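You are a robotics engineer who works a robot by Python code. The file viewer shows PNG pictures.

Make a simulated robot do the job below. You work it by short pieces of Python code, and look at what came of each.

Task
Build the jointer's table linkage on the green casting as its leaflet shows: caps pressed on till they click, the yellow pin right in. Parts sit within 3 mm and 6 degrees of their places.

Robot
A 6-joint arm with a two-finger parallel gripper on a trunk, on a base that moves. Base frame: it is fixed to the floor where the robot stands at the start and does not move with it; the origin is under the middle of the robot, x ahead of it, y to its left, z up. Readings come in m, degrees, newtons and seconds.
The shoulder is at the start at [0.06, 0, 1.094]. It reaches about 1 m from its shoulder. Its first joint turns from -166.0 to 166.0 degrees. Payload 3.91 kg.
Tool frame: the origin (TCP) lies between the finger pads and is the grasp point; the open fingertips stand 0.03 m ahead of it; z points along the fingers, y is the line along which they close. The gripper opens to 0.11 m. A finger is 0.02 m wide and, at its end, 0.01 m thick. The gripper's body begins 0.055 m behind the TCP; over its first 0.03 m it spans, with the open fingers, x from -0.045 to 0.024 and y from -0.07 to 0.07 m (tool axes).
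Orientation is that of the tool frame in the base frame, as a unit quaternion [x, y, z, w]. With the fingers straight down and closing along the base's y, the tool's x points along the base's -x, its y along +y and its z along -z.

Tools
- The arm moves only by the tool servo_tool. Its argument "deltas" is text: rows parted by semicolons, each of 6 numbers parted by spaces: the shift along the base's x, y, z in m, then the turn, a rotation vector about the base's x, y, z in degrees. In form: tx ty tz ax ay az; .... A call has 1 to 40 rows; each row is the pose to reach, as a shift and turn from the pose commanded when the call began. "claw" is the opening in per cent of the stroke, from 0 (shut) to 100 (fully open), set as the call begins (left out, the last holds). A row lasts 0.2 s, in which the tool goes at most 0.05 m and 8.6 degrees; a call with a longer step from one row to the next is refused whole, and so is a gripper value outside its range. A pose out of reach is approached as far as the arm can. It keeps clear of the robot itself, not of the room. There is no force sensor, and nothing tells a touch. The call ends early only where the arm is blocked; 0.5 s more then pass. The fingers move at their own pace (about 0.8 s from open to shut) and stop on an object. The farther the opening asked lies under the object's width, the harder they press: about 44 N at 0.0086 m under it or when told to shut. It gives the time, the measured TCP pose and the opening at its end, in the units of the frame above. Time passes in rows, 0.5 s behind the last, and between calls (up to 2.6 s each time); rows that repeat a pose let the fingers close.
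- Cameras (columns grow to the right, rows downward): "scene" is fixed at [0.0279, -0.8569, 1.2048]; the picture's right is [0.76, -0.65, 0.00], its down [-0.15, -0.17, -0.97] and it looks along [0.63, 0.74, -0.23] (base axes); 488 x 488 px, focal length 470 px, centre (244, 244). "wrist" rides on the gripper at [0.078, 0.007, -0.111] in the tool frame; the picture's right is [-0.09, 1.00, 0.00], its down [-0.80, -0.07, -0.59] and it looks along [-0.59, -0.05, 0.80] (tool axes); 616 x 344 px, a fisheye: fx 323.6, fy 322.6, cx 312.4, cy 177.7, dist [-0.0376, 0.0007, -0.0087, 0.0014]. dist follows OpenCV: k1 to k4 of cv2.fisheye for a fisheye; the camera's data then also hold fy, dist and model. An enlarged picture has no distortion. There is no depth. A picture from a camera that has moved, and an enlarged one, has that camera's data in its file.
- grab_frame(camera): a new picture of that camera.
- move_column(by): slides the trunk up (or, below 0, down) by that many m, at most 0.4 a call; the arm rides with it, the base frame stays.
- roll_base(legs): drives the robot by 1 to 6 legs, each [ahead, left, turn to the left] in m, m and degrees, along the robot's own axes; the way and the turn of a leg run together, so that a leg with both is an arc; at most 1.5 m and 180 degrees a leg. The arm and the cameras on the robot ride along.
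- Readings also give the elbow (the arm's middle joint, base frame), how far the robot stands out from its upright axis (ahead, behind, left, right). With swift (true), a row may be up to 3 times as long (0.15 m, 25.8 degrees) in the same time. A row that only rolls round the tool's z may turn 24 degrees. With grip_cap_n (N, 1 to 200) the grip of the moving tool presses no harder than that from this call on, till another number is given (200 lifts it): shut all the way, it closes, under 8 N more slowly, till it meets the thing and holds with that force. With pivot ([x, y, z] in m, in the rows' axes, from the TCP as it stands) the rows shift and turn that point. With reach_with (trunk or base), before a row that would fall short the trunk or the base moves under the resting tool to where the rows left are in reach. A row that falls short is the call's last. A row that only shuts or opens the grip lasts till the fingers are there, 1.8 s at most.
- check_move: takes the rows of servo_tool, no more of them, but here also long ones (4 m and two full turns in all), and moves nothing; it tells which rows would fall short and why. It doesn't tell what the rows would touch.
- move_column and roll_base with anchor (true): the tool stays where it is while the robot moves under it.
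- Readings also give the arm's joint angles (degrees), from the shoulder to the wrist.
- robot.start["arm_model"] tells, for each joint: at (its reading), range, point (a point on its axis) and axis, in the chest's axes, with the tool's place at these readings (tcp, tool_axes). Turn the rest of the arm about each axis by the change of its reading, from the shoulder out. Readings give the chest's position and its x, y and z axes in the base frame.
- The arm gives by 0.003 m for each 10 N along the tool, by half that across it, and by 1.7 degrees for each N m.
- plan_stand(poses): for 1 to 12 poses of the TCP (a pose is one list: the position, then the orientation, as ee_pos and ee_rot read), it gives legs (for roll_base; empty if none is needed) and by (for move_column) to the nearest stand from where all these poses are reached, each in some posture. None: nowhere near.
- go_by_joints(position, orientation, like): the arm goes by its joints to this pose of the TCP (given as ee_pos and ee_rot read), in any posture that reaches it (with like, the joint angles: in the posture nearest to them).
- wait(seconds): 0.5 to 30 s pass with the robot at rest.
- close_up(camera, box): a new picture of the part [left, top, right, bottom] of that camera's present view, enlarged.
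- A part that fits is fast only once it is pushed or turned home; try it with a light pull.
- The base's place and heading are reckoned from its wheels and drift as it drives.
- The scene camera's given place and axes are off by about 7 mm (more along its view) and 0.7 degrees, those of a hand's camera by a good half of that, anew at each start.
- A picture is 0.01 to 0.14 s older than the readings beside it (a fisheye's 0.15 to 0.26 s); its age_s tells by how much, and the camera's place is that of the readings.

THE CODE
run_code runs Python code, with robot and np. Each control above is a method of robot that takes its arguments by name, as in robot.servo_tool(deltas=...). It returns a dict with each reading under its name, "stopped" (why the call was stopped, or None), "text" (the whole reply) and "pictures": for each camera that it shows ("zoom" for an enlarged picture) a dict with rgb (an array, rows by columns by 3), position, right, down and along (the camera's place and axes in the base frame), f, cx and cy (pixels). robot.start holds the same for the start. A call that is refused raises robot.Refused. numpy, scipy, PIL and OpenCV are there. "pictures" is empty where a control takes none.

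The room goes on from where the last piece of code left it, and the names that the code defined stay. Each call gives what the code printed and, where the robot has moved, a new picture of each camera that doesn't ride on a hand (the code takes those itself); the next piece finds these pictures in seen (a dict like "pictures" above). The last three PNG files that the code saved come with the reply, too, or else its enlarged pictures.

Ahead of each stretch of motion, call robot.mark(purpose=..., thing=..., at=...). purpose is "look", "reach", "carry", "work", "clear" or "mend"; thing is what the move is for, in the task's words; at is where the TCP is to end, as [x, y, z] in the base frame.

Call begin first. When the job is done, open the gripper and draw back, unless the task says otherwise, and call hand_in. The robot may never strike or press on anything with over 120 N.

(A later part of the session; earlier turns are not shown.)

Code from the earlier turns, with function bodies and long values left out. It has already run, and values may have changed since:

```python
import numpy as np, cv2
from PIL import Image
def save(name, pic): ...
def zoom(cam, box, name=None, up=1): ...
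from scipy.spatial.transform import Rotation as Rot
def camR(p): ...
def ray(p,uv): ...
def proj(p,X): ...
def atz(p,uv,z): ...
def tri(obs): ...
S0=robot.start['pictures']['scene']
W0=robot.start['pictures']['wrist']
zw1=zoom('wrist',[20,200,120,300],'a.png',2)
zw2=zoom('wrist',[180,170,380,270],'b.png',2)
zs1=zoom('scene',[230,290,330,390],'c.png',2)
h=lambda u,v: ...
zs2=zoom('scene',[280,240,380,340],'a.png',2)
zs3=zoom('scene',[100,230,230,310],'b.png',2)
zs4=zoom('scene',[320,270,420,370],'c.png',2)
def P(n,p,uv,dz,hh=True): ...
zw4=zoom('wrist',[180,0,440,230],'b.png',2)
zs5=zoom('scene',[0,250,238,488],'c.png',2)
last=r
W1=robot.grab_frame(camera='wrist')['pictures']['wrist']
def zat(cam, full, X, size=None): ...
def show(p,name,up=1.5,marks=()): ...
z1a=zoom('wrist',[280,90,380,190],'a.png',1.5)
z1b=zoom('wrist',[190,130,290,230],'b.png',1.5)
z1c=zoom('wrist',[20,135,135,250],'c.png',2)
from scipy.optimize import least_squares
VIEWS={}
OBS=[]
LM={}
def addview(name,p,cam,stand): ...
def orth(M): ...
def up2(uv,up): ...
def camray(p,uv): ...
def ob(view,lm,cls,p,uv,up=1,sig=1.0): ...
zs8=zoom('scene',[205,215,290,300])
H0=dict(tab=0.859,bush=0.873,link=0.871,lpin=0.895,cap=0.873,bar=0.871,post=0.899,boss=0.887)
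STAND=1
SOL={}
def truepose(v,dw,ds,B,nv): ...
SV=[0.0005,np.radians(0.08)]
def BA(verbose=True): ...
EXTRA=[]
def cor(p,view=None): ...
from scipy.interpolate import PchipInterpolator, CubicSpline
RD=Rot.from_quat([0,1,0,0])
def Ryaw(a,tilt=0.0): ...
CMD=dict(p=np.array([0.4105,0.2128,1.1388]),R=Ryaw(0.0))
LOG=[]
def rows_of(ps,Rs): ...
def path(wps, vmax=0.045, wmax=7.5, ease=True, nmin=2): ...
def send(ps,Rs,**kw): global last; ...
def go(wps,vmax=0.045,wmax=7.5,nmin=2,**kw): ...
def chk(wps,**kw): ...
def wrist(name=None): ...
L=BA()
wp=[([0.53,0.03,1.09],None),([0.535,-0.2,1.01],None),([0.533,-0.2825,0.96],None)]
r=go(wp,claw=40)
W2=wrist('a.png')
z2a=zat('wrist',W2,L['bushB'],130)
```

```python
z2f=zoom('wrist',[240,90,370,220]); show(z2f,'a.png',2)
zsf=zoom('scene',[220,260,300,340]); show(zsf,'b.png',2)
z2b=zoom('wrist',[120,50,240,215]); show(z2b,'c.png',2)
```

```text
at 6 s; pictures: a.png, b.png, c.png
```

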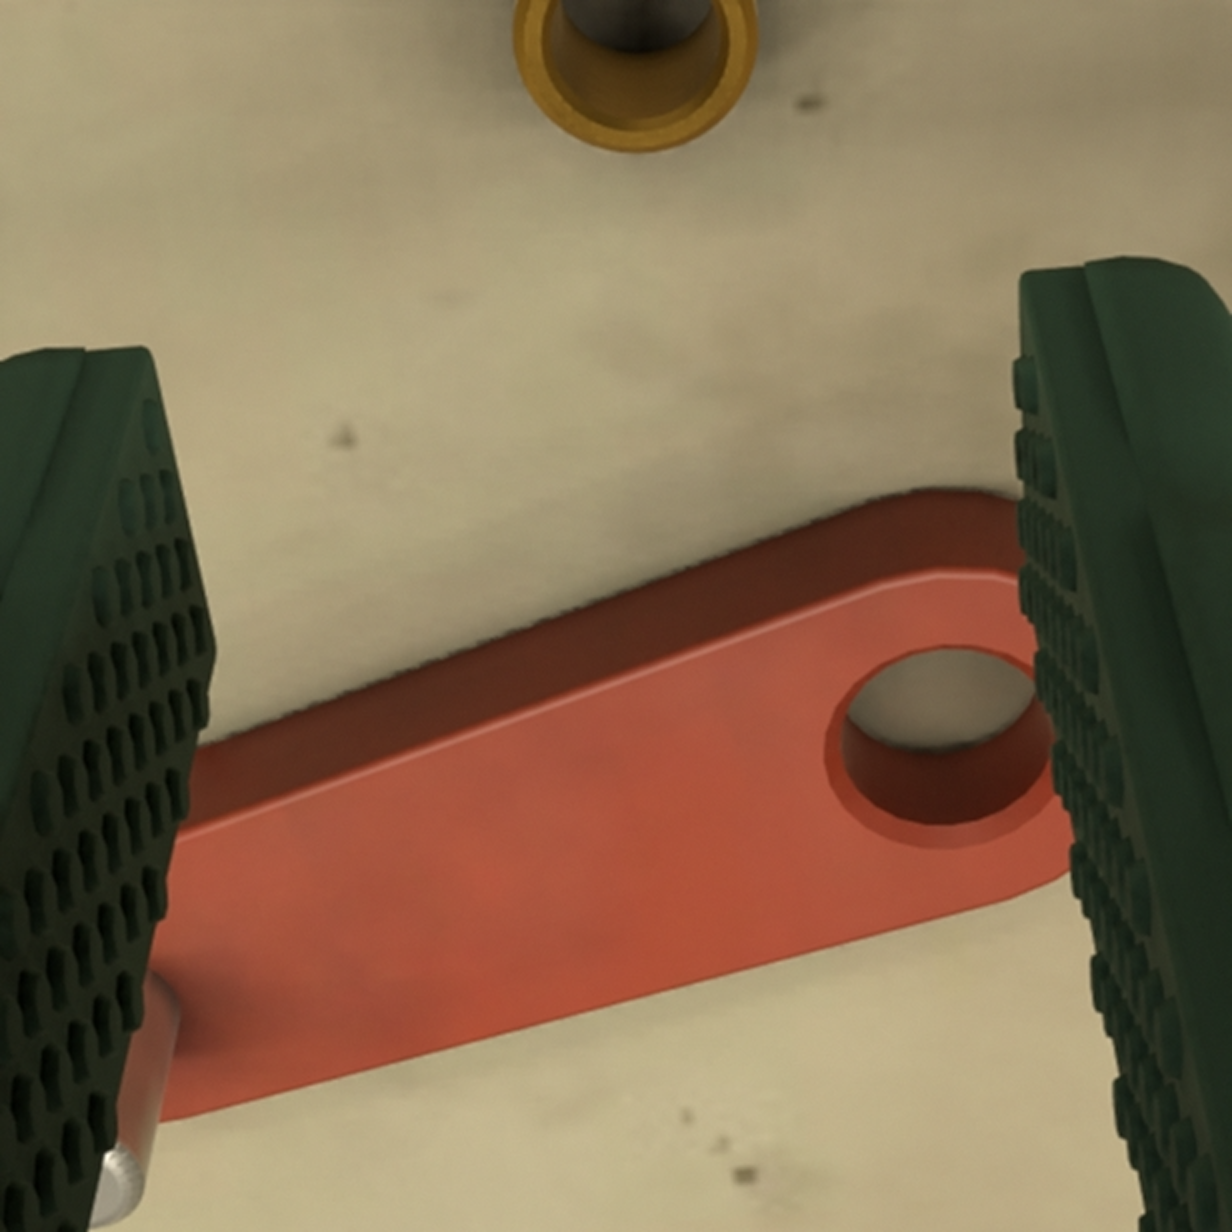

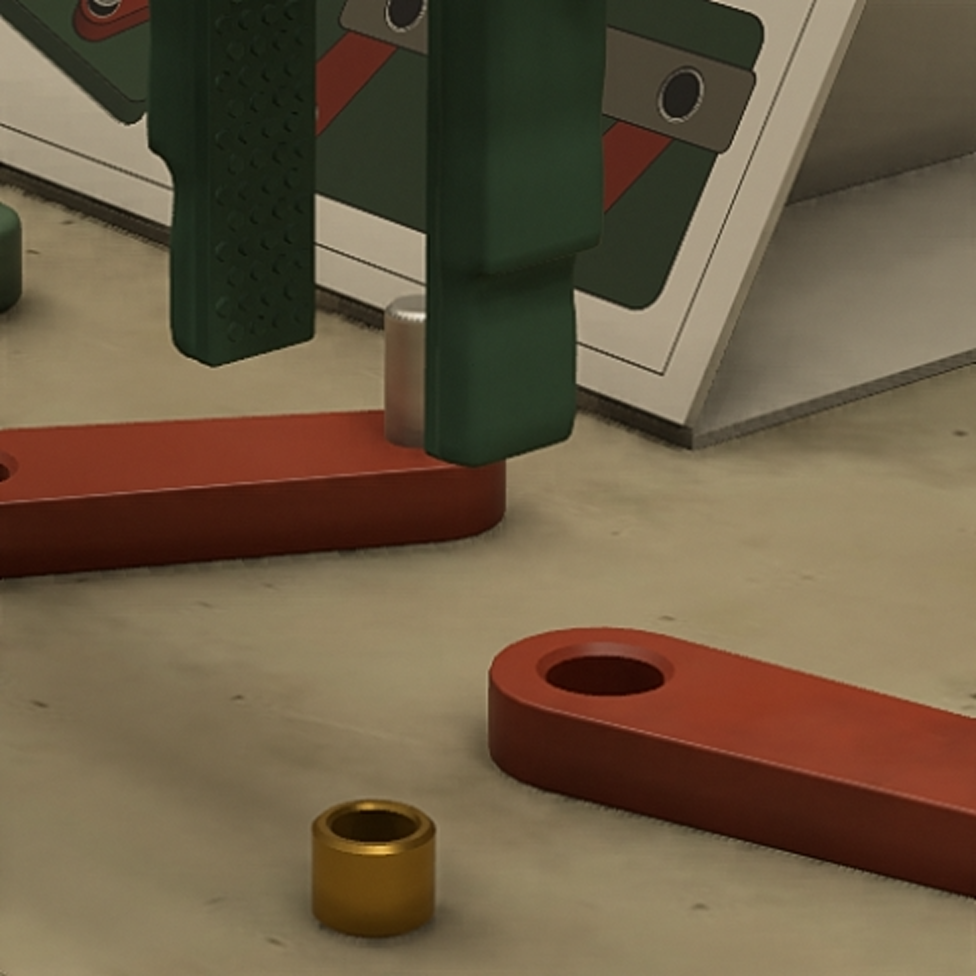

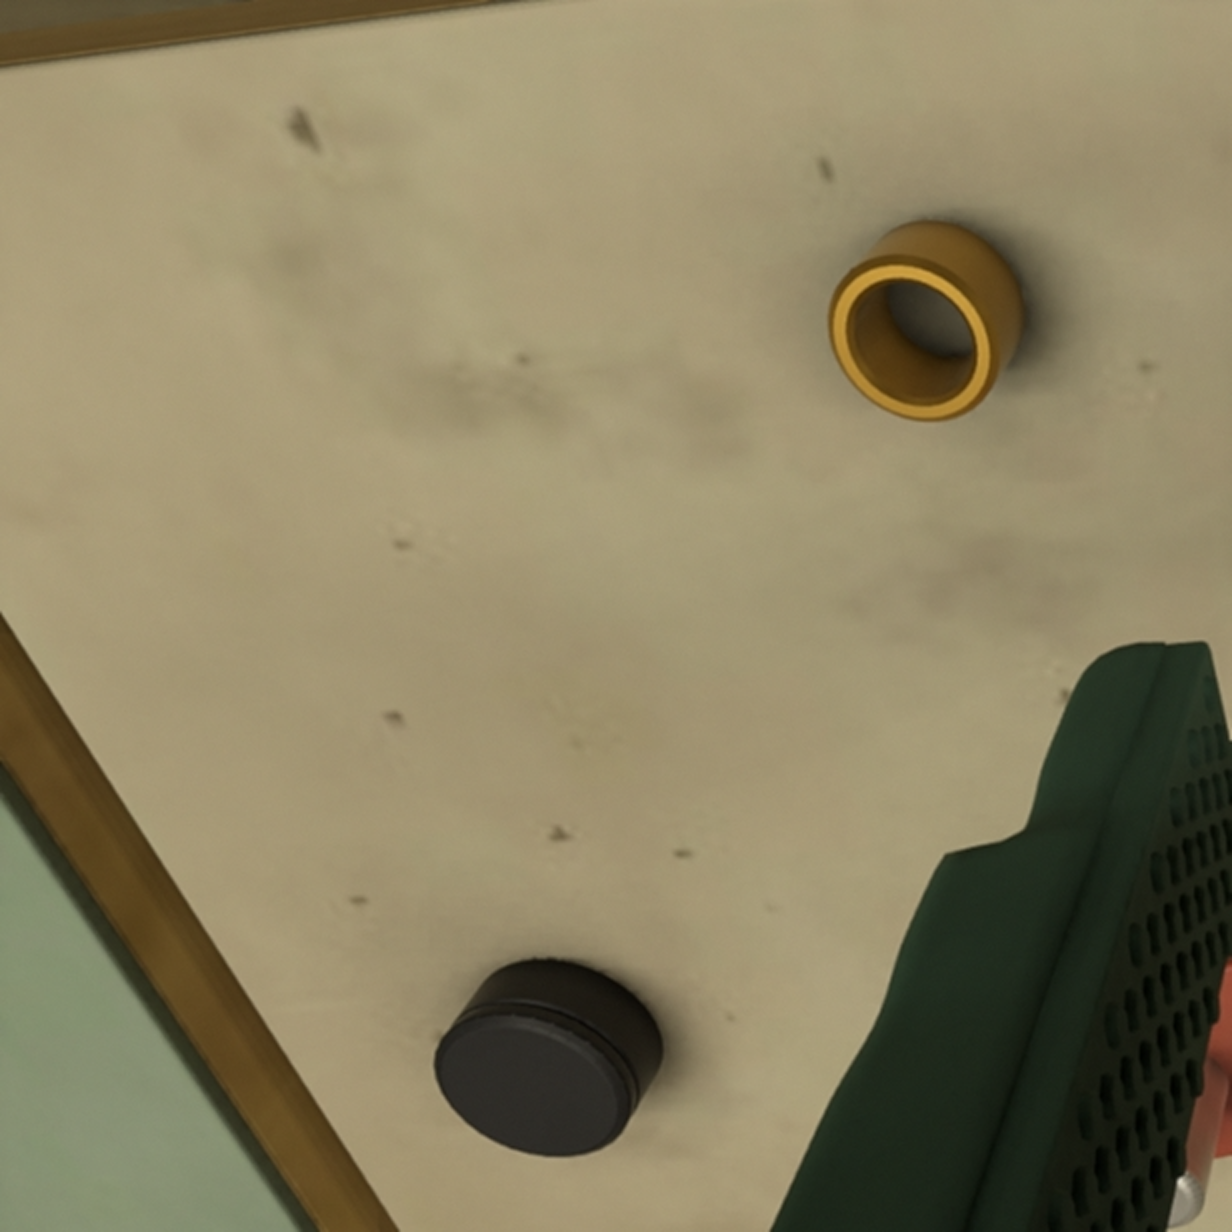

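```python
from scipy import ndimage as ndi
TILES={'W0':[zw1,zw2],'W1':[z1a,z1b,z1c],'S':[zs1,zs2,zs3,zs4]}
def tiles_wrist():
    out=[]
    for l in (60,160,260,360,460):
        for t in (5,115):
            out.append(zoom('wrist',[l,t,l+110,t+110]))
    return out
def specks(p,z,res=0.00025,thr=0.07):
    Hh,Ww=p['rgb'].shape[:2]
    cs=[]
    for uv in [(0,0),(Ww,0),(0,Hh),(Ww,Hh),(Ww/2,Hh/2)]:
        o,d=ray(p,uv); t=(z-o[2])/min(d[2],-0.05); cs.append(o+d*t)
    cs=np.array(cs); lo=np.maximum(cs.min(0)[:2],[0.46,-0.48]); hi=np.minimum(cs.max(0)[:2],[1.0,0.34])
    if (hi-lo).min()<0.01: return []
    xs=np.arange(lo[0],hi[0],res); ys=np.arange(lo[1],hi[1],res)
    G=np.stack(list(np.meshgrid(xs,ys,indexing='ij'))+[np.full((len(xs),len(ys)),z)],-1)
    uv=proj(p,G).astype(np.float32)
    im=cv2.remap(p['rgb'].astype(np.float32),uv[...,0],uv[...,1],cv2.INTER_LINEAR,borderValue=0)
    g=im.mean(2); r_,g_,b_=im[...,0],im[...,1],im[...,2]
    ok=(g>55)&(np.abs(r_/(g_+1)-1.08)<0.12)&(b_/(g_+1)>0.6)&(b_/(g_+1)<0.87)
    ok=ndi.binary_opening(ndi.binary_closing(ok,iterations=3),iterations=2); ok=ndi.distance_transform_edt(np.pad(ok,1))[1:-1,1:-1]>0.005/res
    lg=np.log(g+5); D=ndi.gaussian_filter(lg,0.0018/res)-ndi.gaussian_filter(lg,0.0005/res)
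    pk=(D==ndi.maximum_filter(D,15))&(D>thr)&ok; out=[]
    for i,j in zip(*np.nonzero(pk)):
        w=np.clip(D[i-8:i+9,j-8:j+9]-0.4*D[i,j],0,None)
        if w.shape!=(17,17): continue
        ci,cj=ndi.center_of_mass(w); out.append(np.array([xs[i]+(ci-8)*res,ys[j]+(cj-8)*res,z]))
    return out
SP={}
def addspecks(view,tol=0.003):
    OBS[:]=[o for o in OBS if not (o[0]==view and o[1].startswith('k'))]
    z=SOL['H']['tab']; seen_=set(); n=0
    for p in TILES[view]:
        q=cor(p,view)
        for X in specks(q,z):
            dist=np.linalg.norm(X-q['position'])
            if dist>1.0: continue
            nm=None
            if SP:
                ks=list(SP); dd=np.linalg.norm(np.array([SP[k] for k in ks])-X[:2],axis=1)
                if dd.min()<tol: nm=ks[int(dd.argmin())]
            if nm is None: nm='k%d'%len(SP); SP[nm]=X[:2]
            if nm in seen_: continue
            seen_.add(nm); uv=proj(q,X); OBS.append((view,nm,camray(p,uv),max(1.0/p['f'],0.00015/dist))); n+=1
    return n
TILES['W2']=tiles_wrist()
TILES['S']+= [zoom('scene',[l,t,l+80,t+80]) for l,t in [(80,255),(150,280),(210,300),(280,320),(330,310),(290,270)]]
z2c=zoom('wrist',[440,80,560,220]); show(z2c,'a.png',1.5)
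for lm,cls,p,uv,u in [('bushB','bush',z2a,(437,521),1.5),('bushA','bush',z2b,(912,342),2),('capN','cap',z2b,(531,1088),2),('L2hole','link',z2f,(946,746),2),('s4','tab',z2b,(303,129),2)]: ob('W2',lm,cls,p,uv,u)
L=BA()
MR=[];MP=[]
for p,rd in [(W0,robot.start),(W2,last)]:
    Rt=Rot.from_quat(rd['ee_rot']).as_matrix(); print(Rt.T@(p['position']-rd['ee_pos']), (camR(p)@Rt))
for v in ['W2','W1','W0','S']: print(v,addspecks(v))
```

```text
dw [ 0.7996 -0.4472 -0.5   ] [-0.149   0.2715  0.1333] sd [2.8789 2.8303 2.824 ] [0.2265 0.1176 0.1512]
ds [ 7.7399 -1.9143 -2.426 ] [-0.729  -0.302  -0.2936]
B {0: array([-0.0036,  0.0009,  0.0011])}
H {'bar': (np.float64(0.8663), np.float64(0.0033)), 'boss': (np.float64(0.8833), np.float64(0.0031)), 'bush': (np.float64(0.8653), np.float64(0.0029)), 'cap': (np.float64(0.865), np.float64(0.0031)), 'link': (np.float64(0.8656), np.float64(0.003)), 'lpin': (np.float64(0.8893), np.float64(0.003)), 'post': (np.float64(0.8933), np.float64(0.0031)), 'tab': (np.float64(0.8517), np.float64(0.0029))}
rms 0.5223681044398425 big []
[ 0.0764  0.0087 -0.111 ] [[-0.0862  0.9963 -0.0008]
 [-0.8008 -0.0698 -0.5947]
 [-0.5926 -0.0506  0.8039]]
[ 0.0782  0.0072 -0.1119] [[-0.086   0.9963 -0.0013]
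 [-0.8    -0.0699 -0.5959]
 [-0.5937 -0.0504  0.803 ]]
W2 55
W1 99
W0 17
S 67
at 6 s; pictures: a.png
```

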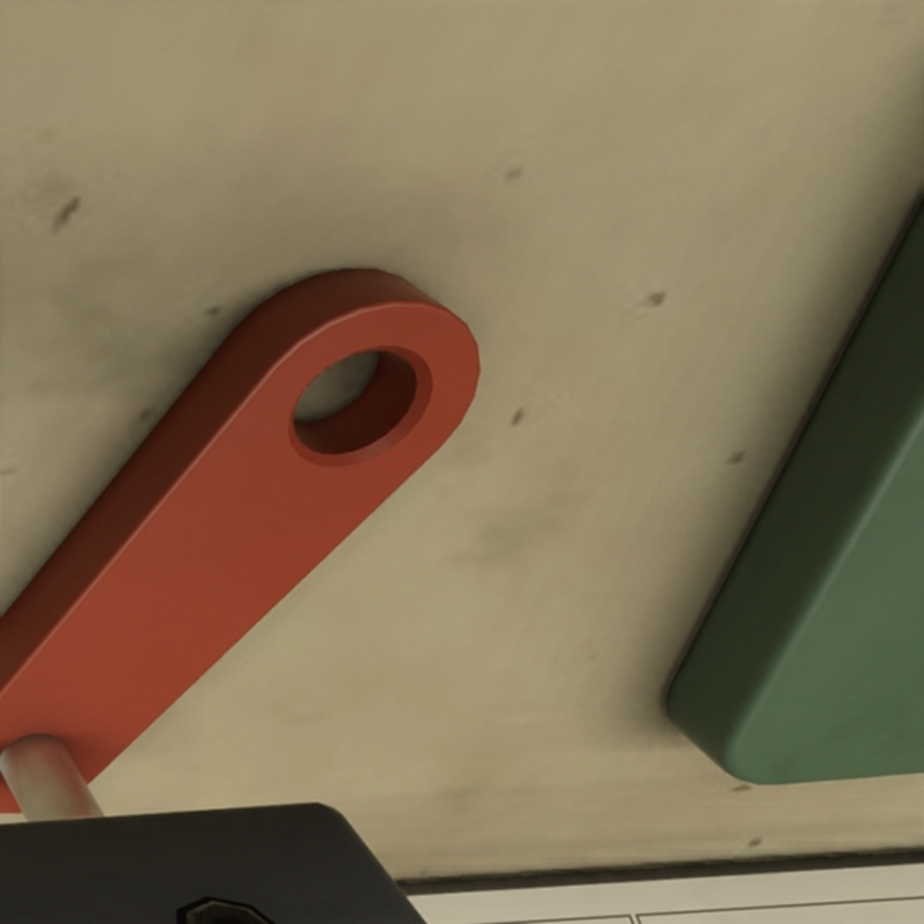

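```python
from collections import Counter
from scipy.sparse import lil_matrix
ob('W2','L1hole','link',z2c,(361,406),1.5)
MP=np.array([0.078,0.007,-0.111]); _a=np.radians(4.95); _t=np.radians(36.53)
_r=np.array([-np.sin(_a),np.cos(_a),0]); _l=np.array([-np.sin(_t)*np.cos(_a),-np.sin(_t)*np.sin(_a),np.cos(_t)]); MR=np.array([_r,np.cross(_l,_r),_l]); print(MR)
TOBS=[]  # (seeing view, tool view, sx, sy, gap, ray, sigma)
def tob(view,tv,sx,sy,gap,p,uv,up,sig=1.5): TOBS.append((view,tv,sx,sy,gap,camray(p,up2(uv,up)),sig/p['f']))
for sx,sy,uv in [(1,-1,(149,346)),(-1,-1,(217,655)),(1,1,(1020,271))]: tob('W2','W2',sx,sy,0.044,z2f,uv,2)
for sx,sy,uv in [(1,-1,(138,743)),(-1,-1,(185,868)),(1,1,(1043,670)),(-1,1,(1027,803))]: tob('W0','W0',sx,sy,0.11,zw4,uv,2)
for sx,sy,uv in [(1,1,(214,367)),(-1,1,(314,340)),(1,-1,(425,453))]: tob('S','W2',sx,sy,0.044,zsf,uv,2,1.0)
def toolpose(v,B,nv):
    pos,R=truepose(v,np.zeros(6),None,B,nv); Rt=R.T@MR; return pos-Rt@MP,Rt
SV=[0.0007,np.radians(0.08)]
def BA(verbose=True):
    cnt=Counter(o[1] for o in OBS)
    obs=[o for o in OBS if not (o[1].startswith('k') and cnt[o[1]]<2)]
    lms=sorted({o[1] for o in obs}); cl={l:LM.get(l,'tab') for l in lms}; cls=sorted(set(cl.values()))
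    vs=list(VIEWS); ws=[k for k in vs if VIEWS[k]['cam']=='wrist']; sts=sorted({VIEWS[k]['stand'] for k in ws}-{STAND})
    x0=[SOL['dw'],SOL['ds'],[0.01,0.0],[SOL['H'].get(c,H0.get(c,0.88)) for c in cls],np.zeros(3*len(sts)),np.zeros(6*len(ws))]
    for l in lms:
        o=[o for o in obs if o[1]==l][-1]; v=VIEWS[o[0]]; pos,R=truepose(v,SOL['dw'],SOL['ds'],None,None); d=R.T@o[2]; x0.append((pos+d*(SOL['H'].get(cl[l],H0.get(cl[l],0.88))-pos[2])/d[2])[:2])
    x0=np.concatenate(x0); iv=np.array([vs.index(o[0]) for o in obs]); il=np.array([lms.index(o[1]) for o in obs]); ic=np.array([cls.index(cl[l]) for l in lms])
    C=np.array([o[2] for o in obs]); Sg=np.array([o[3] for o in obs]); n0=14+len(cls)+3*len(sts)+6*len(ws)
    def un(x):
        i=14; Hv=x[i:i+len(cls)]; i+=len(cls)
        Bs={s:x[i+3*j:i+3*j+3] for j,s in enumerate(sts)}; i+=3*len(sts)
        nv={k:x[i+6*j:i+6*j+6] for j,k in enumerate(ws)}
        return x[:6],x[6:12],dict(zip(cls,Hv)),Bs,nv,np.c_[x[n0:].reshape(-1,2),Hv[ic]]
    def f(x):
        dw,ds,Hh,Bs,nv,LL=un(x)
        PP=[truepose(VIEWS[k],dw,ds,Bs.get(VIEWS[k]['stand']),nv.get(k)) for k in vs]
        pos=np.array([p[0] for p in PP]); R=np.array([p[1] for p in PP])
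        q=np.einsum('nij,nj->ni',R[iv],LL[il]-pos[iv]); out=[((q[:,:2]/q[:,2:]-C[:,:2]/C[:,2:])/Sg[:,None]).ravel()]
        for vw,tv,sx,sy,gap,c,s in TOBS:
            tp,Rt=toolpose(VIEWS[tv],Bs.get(VIEWS[tv]['stand']),nv[tv]); k=vs.index(vw)
            q=R[k]@(tp+Rt@np.array([sx*x[12],sy*(gap/2+x[13]),0.03])-pos[k]); out.append((q[:2]/q[2]-c[:2]/c[2])/s)
        out+= [dw[:3]/0.003,dw[3:]/np.radians(0.35),ds[:3]/0.008,ds[3:]/np.radians(0.7),np.array([(x[12]-0.01)/0.001,x[13]/0.001])]
        for b in Bs.values(): out.append(b/np.array([0.004,0.004,0.005]))
        for n in nv.values(): out+=[n[:3]/SV[0],n[3:]/SV[1]]
        out.append(np.array([(Hh[c]-H0.get(c,0.88))/0.03 for c in cls]))
        if EXTRA:
            Ld=dict(zip(lms,LL))
            for fn in EXTRA: out.append(np.atleast_1d(fn(Hh,Ld)))
        return np.concatenate(out)
    def jac(x):
        f0=f(x); J=np.zeros((len(f0),len(x))); e=1e-7
        for i in range(n0): y=x.copy(); y[i]+=e; J[:,i]=(f(y)-f0)/e
        for a in range(2):
            y=x.copy(); y[n0+a::2]+=e; d=((f(y)-f0)/e)[:2*len(obs)]; J[np.arange(2*len(obs)),n0+2*np.repeat(il,2)+a]=d
        return J
    x=x0
    for it in range(14):
        r=f(x); J=jac(x); w=np.ones(len(r)); m=2*len(obs); rr=np.repeat(np.linalg.norm(r[:m].reshape(-1,2),axis=1),2); w[:m]=1/(1+(rr/(8 if it<3 else 2))**2)
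        A=J.T@(J*w[:,None]); x=x-np.linalg.solve(A,J.T@(w*r))
    dw,ds,Hh,Bs,nv,LL=un(x); sd=un(np.sqrt(np.diag(np.linalg.inv(A)))); Ld=dict(zip(lms,LL))
    SOL.update(dw=dw,ds=ds,H=Hh,B=Bs,nv=nv,L=Ld,sd=sd)
    for k in SP:
        if k in Ld: SP[k]=Ld[k][:2]
        else:
            o=[o for o in OBS if o[1]==k]
            if o:
                o=o[0]; v=VIEWS[o[0]]; pos,R=truepose(v,dw,ds,Bs.get(v['stand']),nv.get(o[0])); d=R.T@o[2]; SP[k]=(pos+d*(Hh['tab']-pos[2])/d[2])[:2]
    ra=f(x); res=ra[:2*len(obs)].reshape(-1,2)
    if verbose:
        print('dw',dw[:3]*1000,np.degrees(dw[3:]),'sd',sd[0][:3]*1000,np.degrees(sd[0][3:])); print('ds',ds[:3]*1000,np.degrees(ds[3:]),'B',Bs,'fing',x[12:14])
        print('H',{c:float(round(Hh[c],4)) for c in cls},'sd tab',round(sd[2]['tab'],4))
        print('n',len(obs),'med',np.median(np.abs(res)).round(2),'nbig',(np.abs(res).max(1)>2.5).sum(),[(o[0],o[1],np.round(r,1).tolist()) for o,r in zip(obs,res) if np.abs(r).max()>2.5 and o[1][0]!='k'],'tool res max',np.abs(ra[2*len(obs):2*len(obs)+2*len(TOBS)]).max().round(1))
    return Ld
def tool(view):
    tp,Rt=toolpose(VIEWS[view],SOL['B'].get(VIEWS[view]['stand']),SOL['nv'][view]); return tp,Rot.from_matrix(Rt)
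L=BA()
for k,v in L.items():
    if k[0] not in 'ks': print(k,v)
for v in ['W0','W1','W2']: print(v,SOL['nv'][v][:3]*1000,np.degrees(SOL['nv'][v][3:]),tool(v)[0],np.degrees((tool(v)[1]*RD.inv()).as_rotvec()))
```

```text
[[-0.0863  0.9963  0.    ]
 [-0.8005 -0.0693 -0.5952]
 [-0.593  -0.0514  0.8035]]
dw [ 3.7269 -0.9442 -0.2922] [0.0079 0.2512 0.2468] sd [0.2264 0.2685 0.4523] [0.083  0.076  0.0849]
ds [ 4.9715 -3.9531 -0.7317] [-0.9318 -0.2271 -0.1231] B {0: array([-0.0031,  0.0018,  0.0007])} fing [0.0097 0.001 ]
H {'bar': 0.864, 'boss': 0.8811, 'bush': 0.8636, 'cap': 0.8631, 'link': 0.8637, 'lpin': 0.8872, 'post': 0.8912, 'tab': 0.8499} sd tab 0.0007
n 163 med 0.24 nbig 6 [('W0', 'cornR', [2.1, 4.6]), ('W0', 'capN', [-2.1, 2.5])] tool res max 1.4
L1hole [ 0.5763 -0.1257  0.8637]
L1pin [ 0.6465 -0.165   0.8872]
L2hole [ 0.6005 -0.2605  0.8637]
L2pin [ 0.6227 -0.3372  0.8872]
barH1 [ 0.7238 -0.3837  0.864 ]
barH2 [ 0.8142 -0.3553  0.864 ]
barH3 [ 0.9047 -0.327   0.864 ]
boss [0.6174 0.0907 0.8811]
bushA [ 0.5193 -0.3455  0.8636]
bushB [ 0.5355 -0.2807  0.8636]
bushC [ 0.9465 -0.101   0.8636]
bushD [ 0.961  -0.148   0.8636]
capF [ 0.9546 -0.2179  0.8631]
capN [ 0.6161 -0.4277  0.8631]
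cornL [0.469  0.3473 0.8499]
cornR [ 0.4913 -0.4746  0.8499]
postL [0.5449 0.2244 0.8912]
postR [0.5491 0.034  0.8912]
W0 [-0.0941  0.0548  0.2519] [-0.058  -0.0257 -0.0059] [0.2067 0.2962 1.1395] [-0.0084  0.0054 -0.0745]
W1 [ 0.3994 -0.1353  0.0313] [ 0.1527 -0.0422 -0.0022] [0.4107 0.2148 1.1393] [ 0.0397 -0.082  -0.0869]
W2 [-0.3352  0.1041 -0.279 ] [-0.1089  0.0682  0.0316] [ 0.5341 -0.2817  0.9603] [-0.158   0.132  -0.0715]
at 6 s; pictures: none, as the robot has not moved
```

```python
OFF=tool('W2')[0]-CMD['p']; print(OFF)
def A(p): return np.array(p,float)-OFF
def grip(claw,**kw): return send([CMD['p']],[CMD['R']],claw=claw,**kw)
tgt=np.r_[L['bushB'][:2],0.8825]
robot.mark(purpose='reach', thing='brass bush', at=tgt.tolist())
go([(A(tgt),None)],vmax=0.035)
W3=wrist(); addview('W3',W3,'wrist',1); TILES['W3']=tiles_wrist()
z3a=zoom('wrist',[250,80,360,190]); show(z3a,'a.png')
zsg=zoom('scene',[215,290,295,370]); show(zsg,'b.png',1.5)
print(addspecks('W3')); L=BA(); print(tool('W3')[0],tool('W3')[0]-CMD['p'],L['bushB'])
```

```text
[0.0011 0.0008 0.0003]
t 6.9 cmd [ 0.5344 -0.2815  0.8822] err mm [1.6 0.5 0.4] rot [-0.11  0.11 -0.11] gap 0.0444 trunk [-0.509, 0.031] q [25.3, 42.9, 0.0, 117.2, -0.4, 20.0, -24.9]
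17
dw [ 3.5769 -0.8692 -0.5082] [0.0231 0.3048 0.243 ] sd [0.2185 0.264  0.4323] [0.0814 0.0728 0.0809]
ds [ 5.642  -2.5451 -1.5748] [-0.9259 -0.2289 -0.1265] B {0: array([-0.0038,  0.0022,  0.0011])} fing [0.0097 0.0011]
H {'bar': 0.8623, 'boss': 0.8795, 'bush': 0.862, 'cap': 0.8615, 'link': 0.8621, 'lpin': 0.8857, 'post': 0.8896, 'tab': 0.8482} sd tab 0.0005
n 172 med 0.22 nbig 5 [('W0', 'cornR', [2.1, 4.6])] tool res max 1.5
[ 0.535  -0.2815  0.8834] [ 0.0005 -0.      0.0011] [ 0.5361 -0.2811  0.862 ]
at 7 s; pictures: scene, a.png, b.png
```

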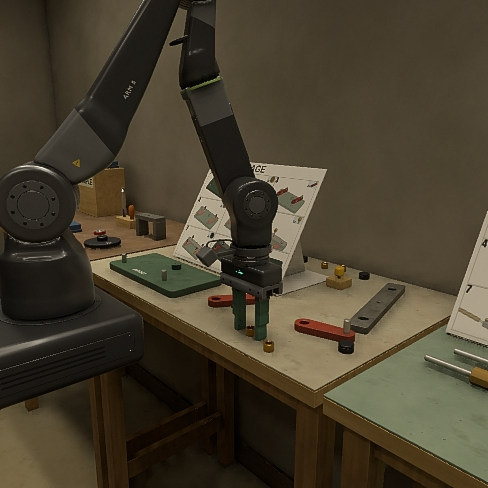

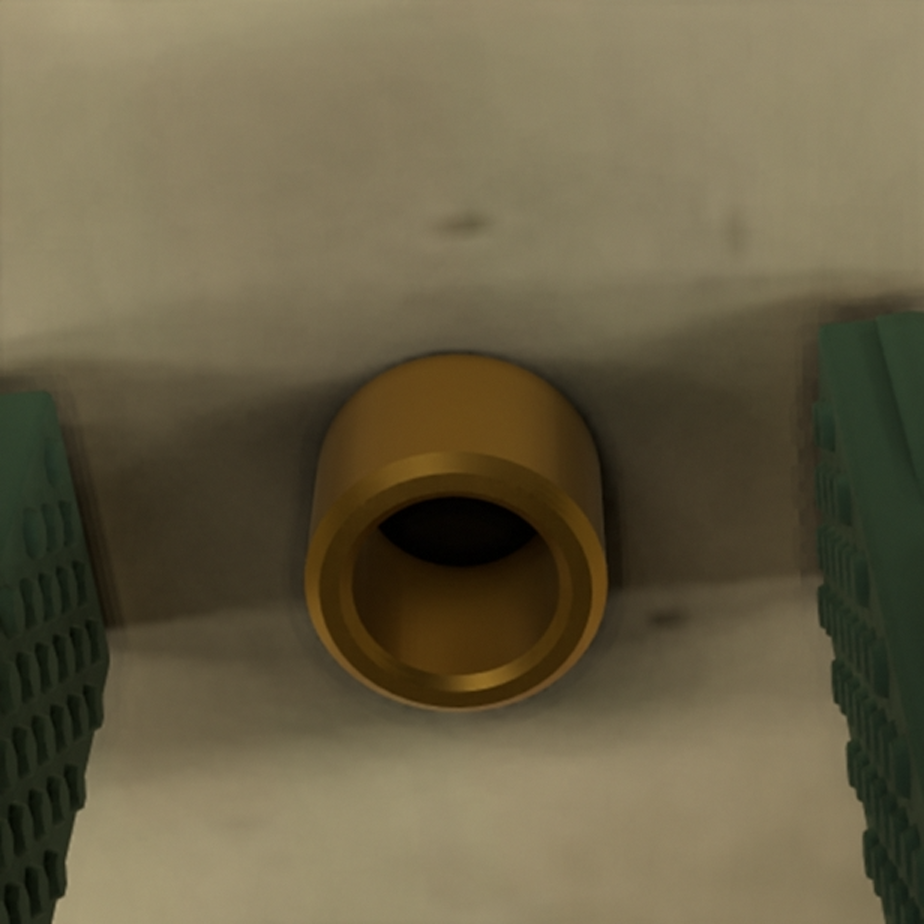

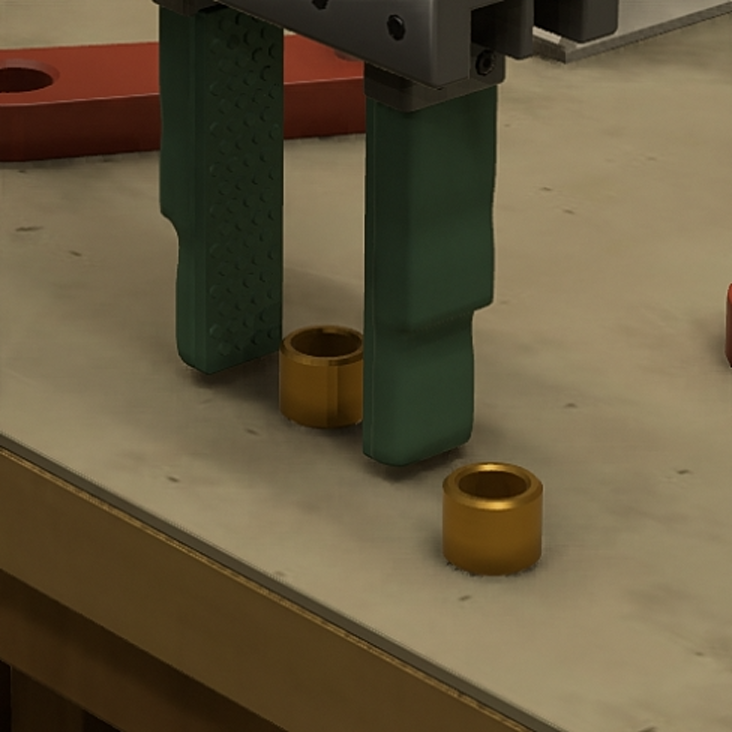

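```python
S1=robot.grab_frame(camera='scene')['pictures']['scene']
zq=zoom('scene',[270,250,420,400]); show(zq,'a.png',2)
zq2=zoom('scene',[90,200,270,380]); show(zq2,'b.png',2)
wrist('c.png')
print(last['text'])
```

```text
time_s: 6.9
ee_pos: [0.536, -0.281, 0.8826]
ee_rot: [0.001, 1.0, -0.001, -0.001]
finger_gap: 0.0444
joint angles: [25.3, 42.9, 0.0, 117.2, -0.4, 20.0, -24.9]
elbow: [0.4947, -0.1888, 1.4427]
joints allow a turn about the tool's z of: [200.0, -140.0]
trunk travel left (down, up): [-0.509, 0.031]
robot x, y, heading: [0.2011, -0.0804, 0.2]
stands out: [0.418, 0.28, 0.28, 0.28]
chest position: [0.203, -0.0805, 1.0948]
chest axes: [[1.0, -0.0003, -0.0008], [0.0003, 1.0, 0.0007], [0.0008, -0.0007, 1.0]]
at 7 s; pictures: a.png, b.png, c.png
```

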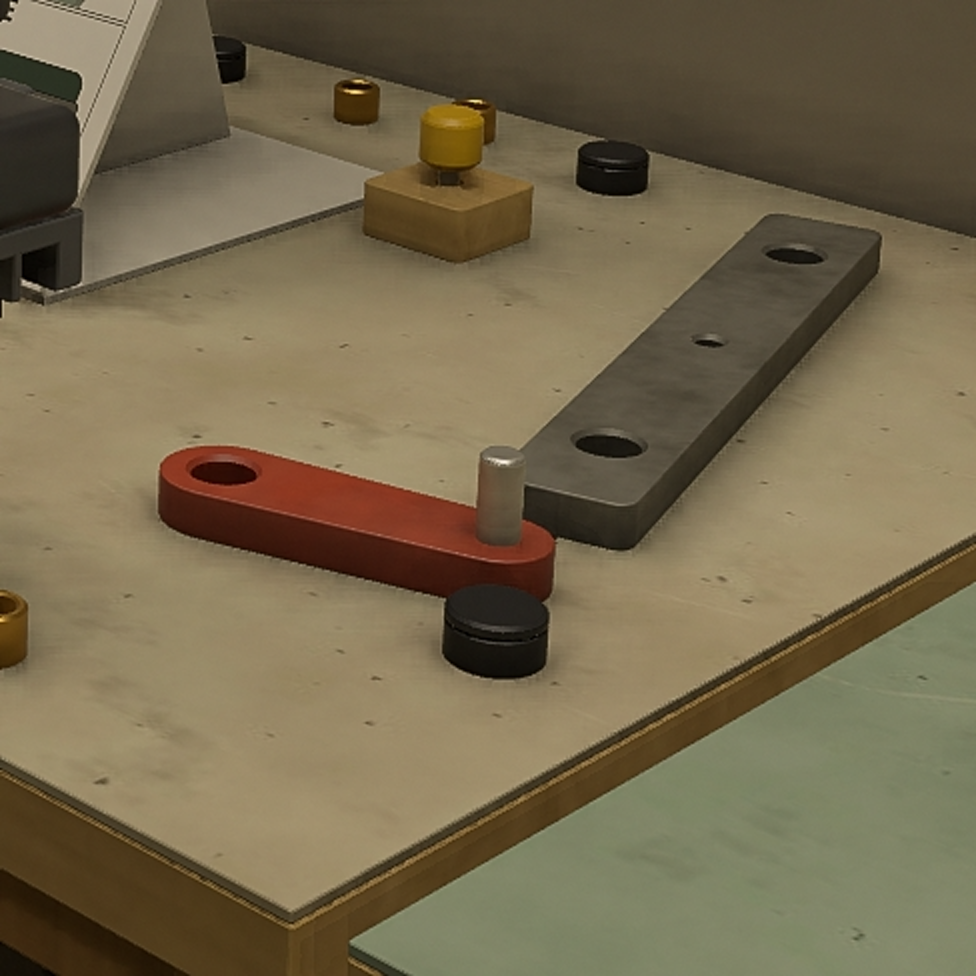

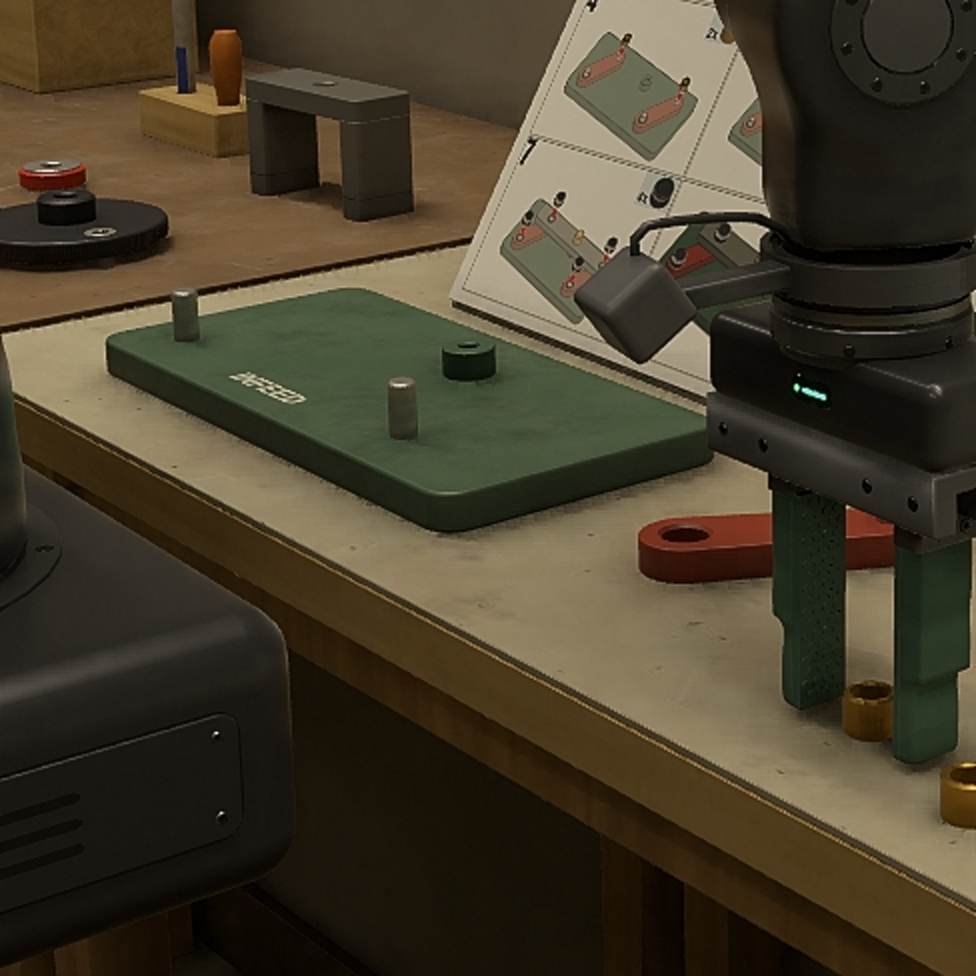

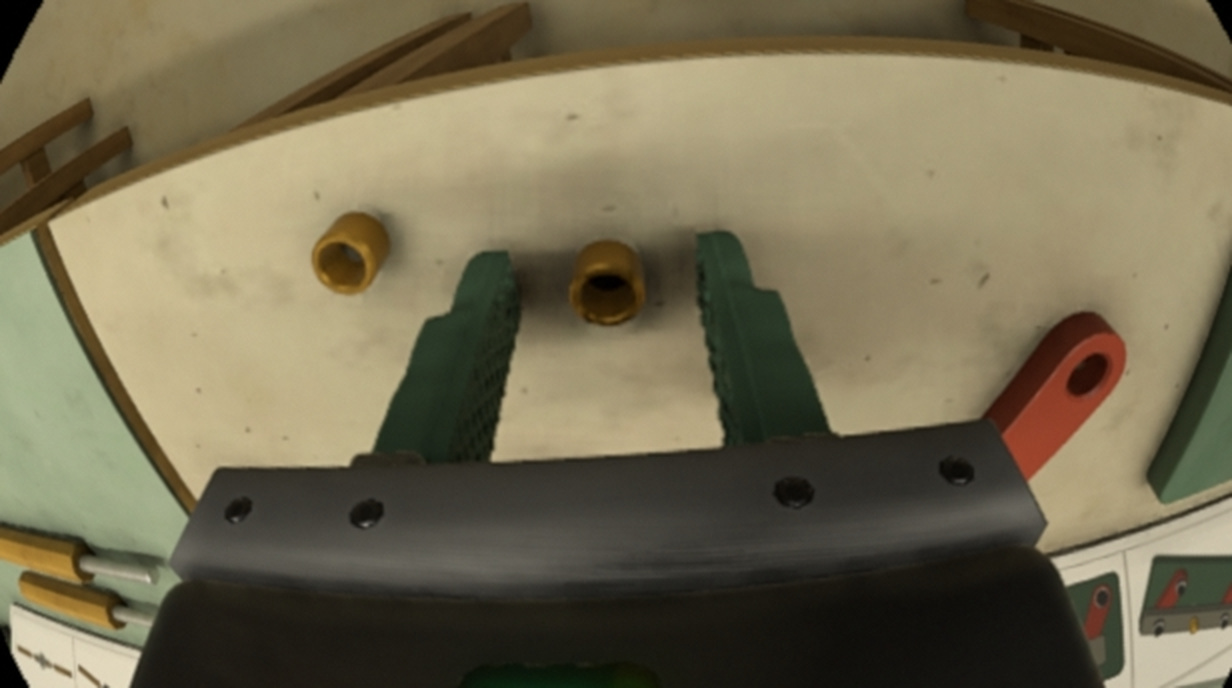

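```python
tob('S','W3',1,1,0.044,zsg,(209,373),1.5,1.0); tob('S','W3',1,-1,0.044,zsg,(364,455),1.5,1.0)
def circ(c,r,ang,Rm=None):
    e=np.c_[np.cos(ang),np.sin(ang),0*ang]*r
    return np.asarray(c)+(e if Rm is None else e@Rm.T)
def fitc(p,c,specs,srch=(8,4,2.5,2),free_r=False,Rm=None,free_z=False):
    # specs: (radius, dz, a0, a1): angles in degrees, 0 = the side that faces the camera
    im=ndi.gaussian_filter(p['rgb'].astype(float),(0.8,0.8,0)); c=np.array(c,float); rs=np.array([s[0] for s in specs],float)
    Rm=np.eye(3) if Rm is None else Rm
    for sr in srch:
        d=Rm.T@(p['position']-c); a0=np.arctan2(d[1],d[0]); E=[]
        for k,s in enumerate(specs):
            ang=a0+np.radians(np.arange(s[2],s[3]+0.1,4.0)); cc=c+Rm[:,2]*s[1]
            uv=proj(p,circ(cc,rs[k],ang,Rm)); tg=proj(p,circ(cc,rs[k],ang+0.01,Rm))-uv; n=np.c_[tg[:,1],-tg[:,0]]; n/=np.linalg.norm(n,axis=1)[:,None]
            t=np.arange(-sr-0.5,sr+0.51,0.25); Q=uv[:,None]+n[:,None]*t[None,:,None]
            V=np.stack([ndi.map_coordinates(im[...,ch],[Q[...,1],Q[...,0]],order=1,mode='nearest') for ch in range(3)],-1)
            G=np.linalg.norm(V[:,4:]-V[:,:-4],axis=2); j=G.argmax(1); g=G.max(1)
            for i in range(len(ang)):
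                if g[i]>2.0 and 0<j[i]<G.shape[1]-1: E.append((k,ang[i],uv[i]+n[i]*t[j[i]+2],n[i],min(1,g[i]/8)))
        K=np.array([e[0] for e in E]); An=np.array([e[1] for e in E]); U=np.array([e[2] for e in E]); N=np.array([e[3] for e in E]); Wt=np.array([e[4] for e in E]); DZ=np.array([s[1] for s in specs])[K]
        def f(x):
            rr=(rs+x[3:]*free_r)[K]; X=c+Rm@np.array([x[0],x[1],x[2]*free_z])+np.c_[np.cos(An)*rr,np.sin(An)*rr,DZ]@Rm.T
            return np.r_[((proj(p,X)-U)*N).sum(1)*Wt,x[2:]*10]
        s_=least_squares(f,np.zeros(3+len(specs)),x_scale=1e-4,loss='cauchy',f_scale=0.7); c=c+Rm@np.array([s_.x[0],s_.x[1],s_.x[2]*free_z]); rs=rs+s_.x[3:]*free_r
    res=f(s_.x)[:len(E)]
    FIT.append((p,c,[(rs[k],)+tuple(s[1:]) for k,s in enumerate(specs)],Rm))
    return c,rs,(round(float(np.median(np.abs(res))),2),int((np.abs(res)<1).sum()),len(res))
FIT=[]
def panel(p,draws,center=None,half=None,size=480):
    # draws: list of arrays of 3D points
    Hh,Ww=p['rgb'].shape[:2]
    if center is None:
        uv=np.concatenate([proj(p,d) for d in draws]); center=(uv.min(0)+uv.max(0))/2; half=half or (uv.max(0)-uv.min(0)).max()*0.75
    s=size/(2*half); M=np.array([[s,0,size/2-s*center[0]],[0,s,size/2-s*center[1]]])
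    im=cv2.warpAffine(p['rgb'],M,(size,size),flags=cv2.INTER_CUBIC); im=(255*(im/255.)**0.75).astype(np.uint8)
    for i,d in enumerate(draws):
        for q in proj(p,d)*s+M[:,2]: cv2.circle(im,(int(q[0]*16),int(q[1]*16)),14,[(0,255,255),(255,0,255),(255,255,0),(0,255,0)][i%4],-1,cv2.LINE_AA,4)
    return im
def showfits(name,size=480):
    ims=[]
    for p,c,specs,Rm in FIT:
        d=Rm.T@(p['position']-c); a0=np.arctan2(d[1],d[0])
        ims.append(panel(p,[circ(c+Rm[:,2]*s[1],s[0],a0+np.radians(np.arange(s[2],s[3]+0.1,10.)),Rm) for s in specs],size=size))
    FIT.clear()
    n=min(3,len(ims)) if len(ims)!=4 else 2
    while len(ims)%n: ims.append(0*ims[0])
    Image.fromarray(np.vstack([np.hstack(ims[i:i+n]) for i in range(0,len(ims),n)])).save(name)
L=BA()
q=cor(z3a,'W3')
print(fitc(q,L['bushB'],[(0.0086,-0.001,100,260),(0.0086,-0.013,-70,70),(0.0062,-0.001,110,250),(0.0068,0,-180,180)],free_r=True))
q=cor(z2b,'W2')
print(fitc(q,L['bushA'],[(0.0076,0,-180,180),(0.0066,0,-180,180)],free_r=True,srch=(3,3,2)))
q=cor(z1a,'W1')
print(fitc(q,L['postL'],[(0.0044,0,-180,180),(0.0058,-0.0012,100,260)],free_r=True,srch=(3,3,2)))
q=cor(z2f,'W2')
print(fitc(q,L['L2hole'],[(0.0105,0,-180,180),(0.009,-0.0015,110,250)],free_r=True,srch=(4,3,2)))
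showfits('a.png')
robot.mark(purpose='reach', thing='brass bush', at=tgt.tolist())
grip(0)
W4=wrist(); z4a=zoom('wrist',[250,80,360,190]); show(z4a,'b.png')
```

```text
dw [ 3.5695 -0.5352 -1.3975] [0.0865 0.3142 0.2198] sd [0.2194 0.26   0.4097] [0.0812 0.0727 0.0805]
ds [ 7.5312 -1.5396  1.097 ] [-0.8269 -0.3897 -0.0934] B {0: array([-0.0036,  0.002 ,  0.0008])} fing [0.0098 0.0012]
H {'bar': 0.8635, 'boss': 0.881, 'bush': 0.8631, 'cap': 0.8627, 'link': 0.8633, 'lpin': 0.8868, 'post': 0.8912, 'tab': 0.8494} sd tab 0.0005
n 172 med 0.27 nbig 8 [('W0', 'cornR', [2.5, 4.8]), ('W0', 'capN', [-2.3, 2.5])] tool res max 3.4
(array([ 0.5359, -0.2811,  0.8631]), array([0.0085, 0.0093, 0.0062, 0.0068]), (0.38, 146, 168))
(array([ 0.5193, -0.3459,  0.8631]), array([0.0082, 0.0069]), (0.15, 157, 171))
(array([0.5443, 0.2251, 0.8912]), array([0.0047, 0.0053]), (0.41, 99, 116))
(array([ 0.6007, -0.2604,  0.8633]), array([0.0107, 0.0092]), (0.2, 115, 118))
t 7.9 cmd [ 0.5344 -0.2815  0.8822] err mm [1.1 0.6 0.2] rot [0.   0.23 0.  ] gap 0.0168 trunk [-0.509, 0.031] q [25.3, 42.9, 0.0, 117.1, -0.3, 20.1, -25.1]
at 8 s; pictures: scene, a.png, b.png
```

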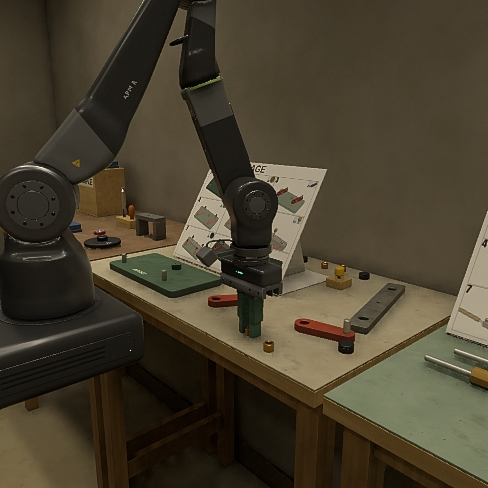

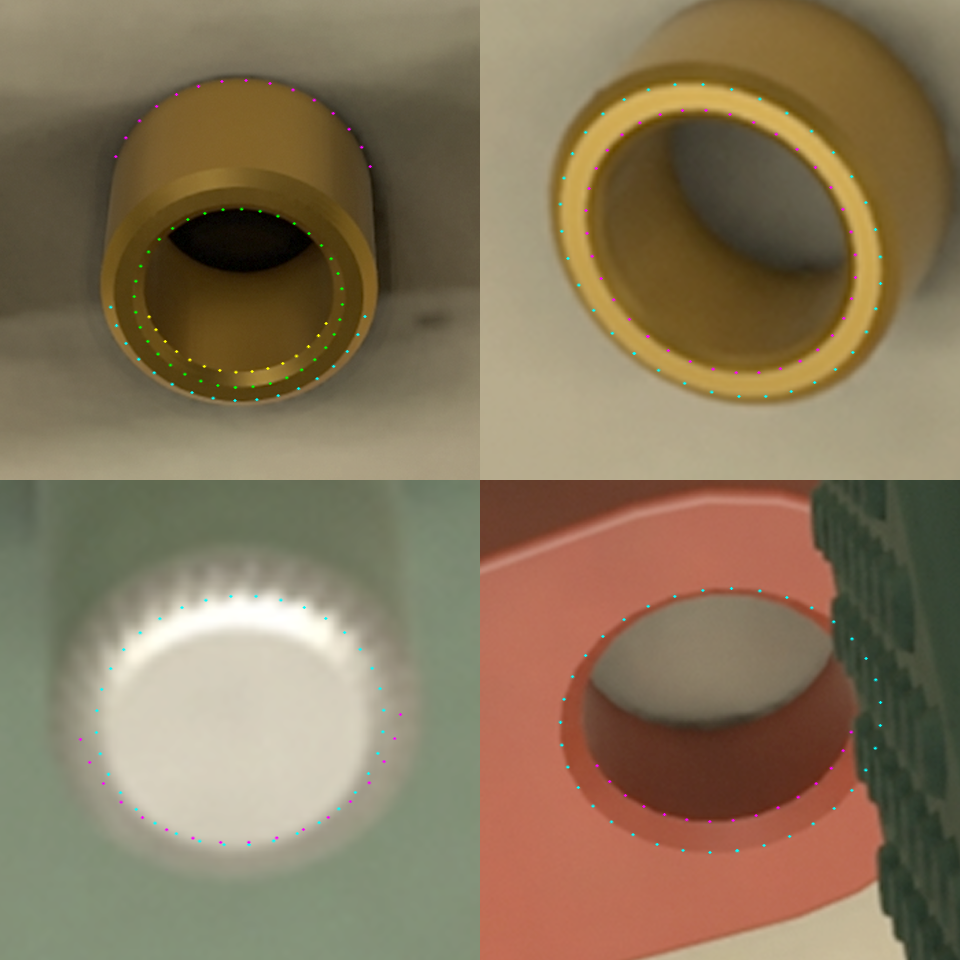

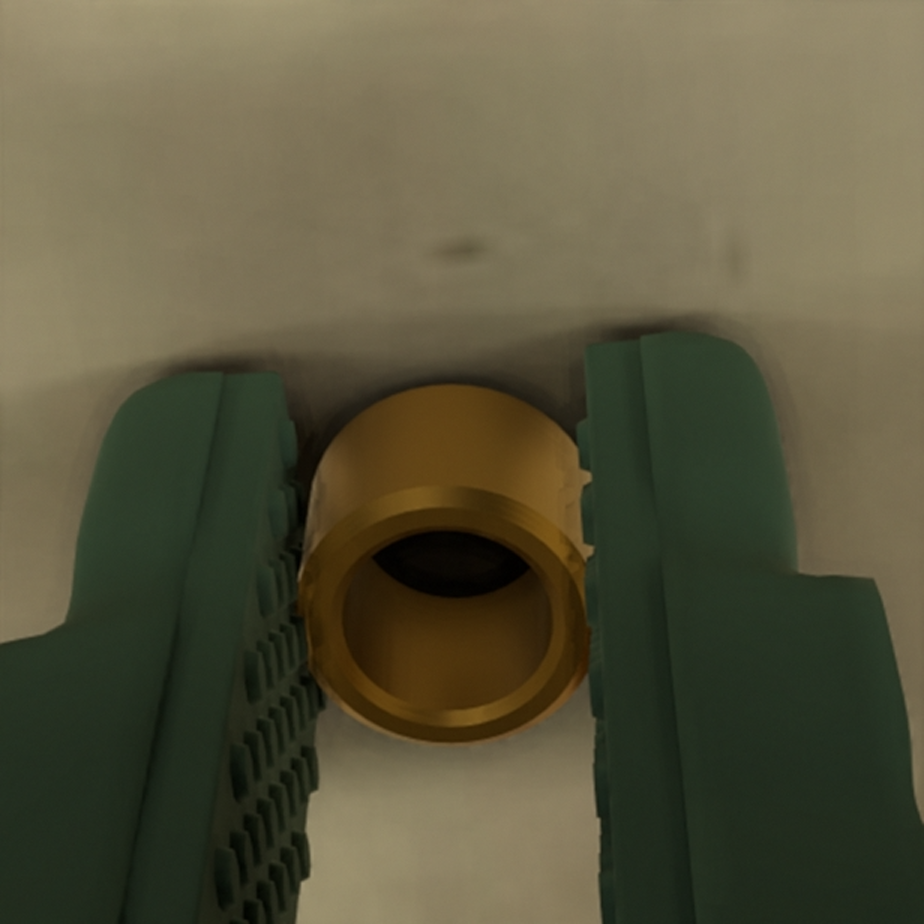

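```python
W4b=wrist(); z4b=zoom('wrist',[250,80,360,190])
c_=np.array(Image.open('c.png').resize((616,344),Image.LANCZOS))
def shift(a,b,box):
    l,t,r_,b_=box; f=lambda im: cv2.cvtColor(np.ascontiguousarray(im[t:b_,l:r_]),cv2.COLOR_RGB2GRAY).astype(np.float32)
    w=np.eye(2,3,dtype=np.float32); cv2.findTransformECC(f(a),f(b),w,cv2.MOTION_TRANSLATION,(3,100,1e-6),None,3); return w[:,2]
bx=(140,90,210,160)
print('W3->c',shift(W3['rgb'],c_,bx),'W3->W4',shift(W3['rgb'],W4['rgb'],bx),'W4->W4b',shift(W4['rgb'],W4b['rgb'],bx), shift(z4a['rgb'],z4b['rgb'],(150,200,450,520)))
for p in (W3,W4,W4b): print(p['position'],p['along'],p['right'],p['age_s'])
Image.fromarray(np.hstack([z4a['rgb'],z4b['rgb']])).save('a.png')
```

```text
W3->c [ 0.0101 -0.0034] W3->W4 [-1.8831  3.1589] W4->W4b [-0.0006 -0.0089] [-0.0061  0.0067]
[ 0.4576 -0.274   0.9925] [ 0.5916 -0.0554 -0.8043] [ 0.0891  0.996  -0.003 ] 0.225
[ 0.4579 -0.2742  0.993 ] [ 0.5876 -0.0529 -0.8075] [ 0.0892  0.9961 -0.0003] 0.223
[ 0.4579 -0.2742  0.993 ] [ 0.5876 -0.0529 -0.8075] [ 0.0892  0.9961 -0.0003] 0.223
at 8 s; pictures: a.png
```

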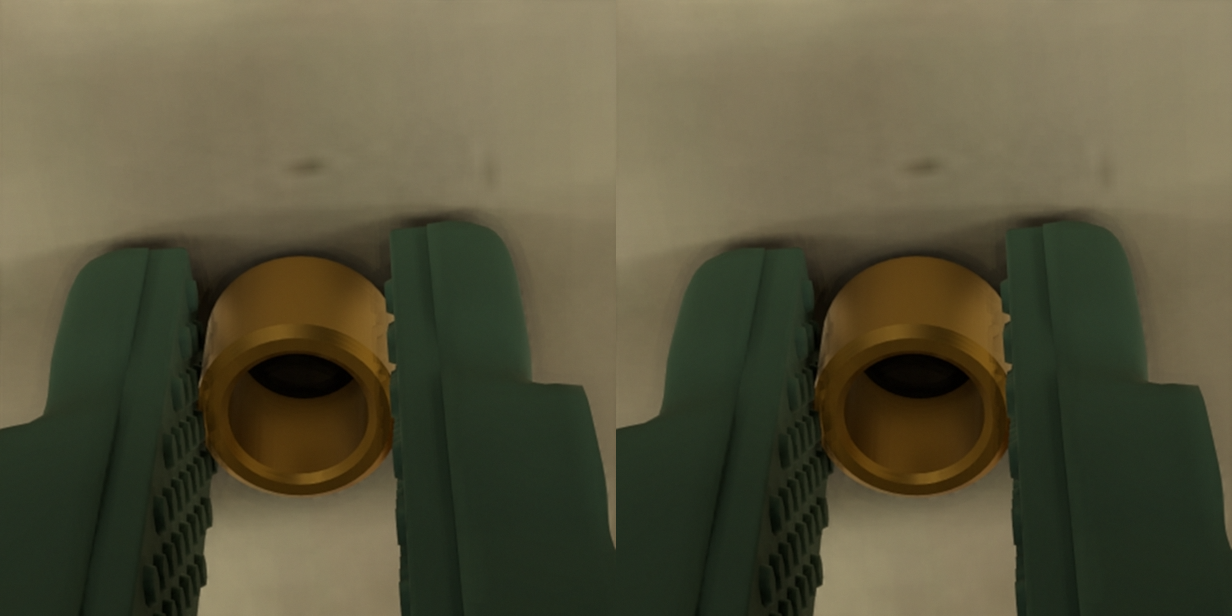

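```python
addview('W4',W4,'wrist',1); TILES['W4']=tiles_wrist()
TOBS[:]=[t for t in TOBS if t[0]!='S']
zsh=zoom('scene',[225,300,285,360]); show(zsh,'a.png',2)
print(addspecks('W4'))
```

```text
17
at 8 s; pictures: a.png
```

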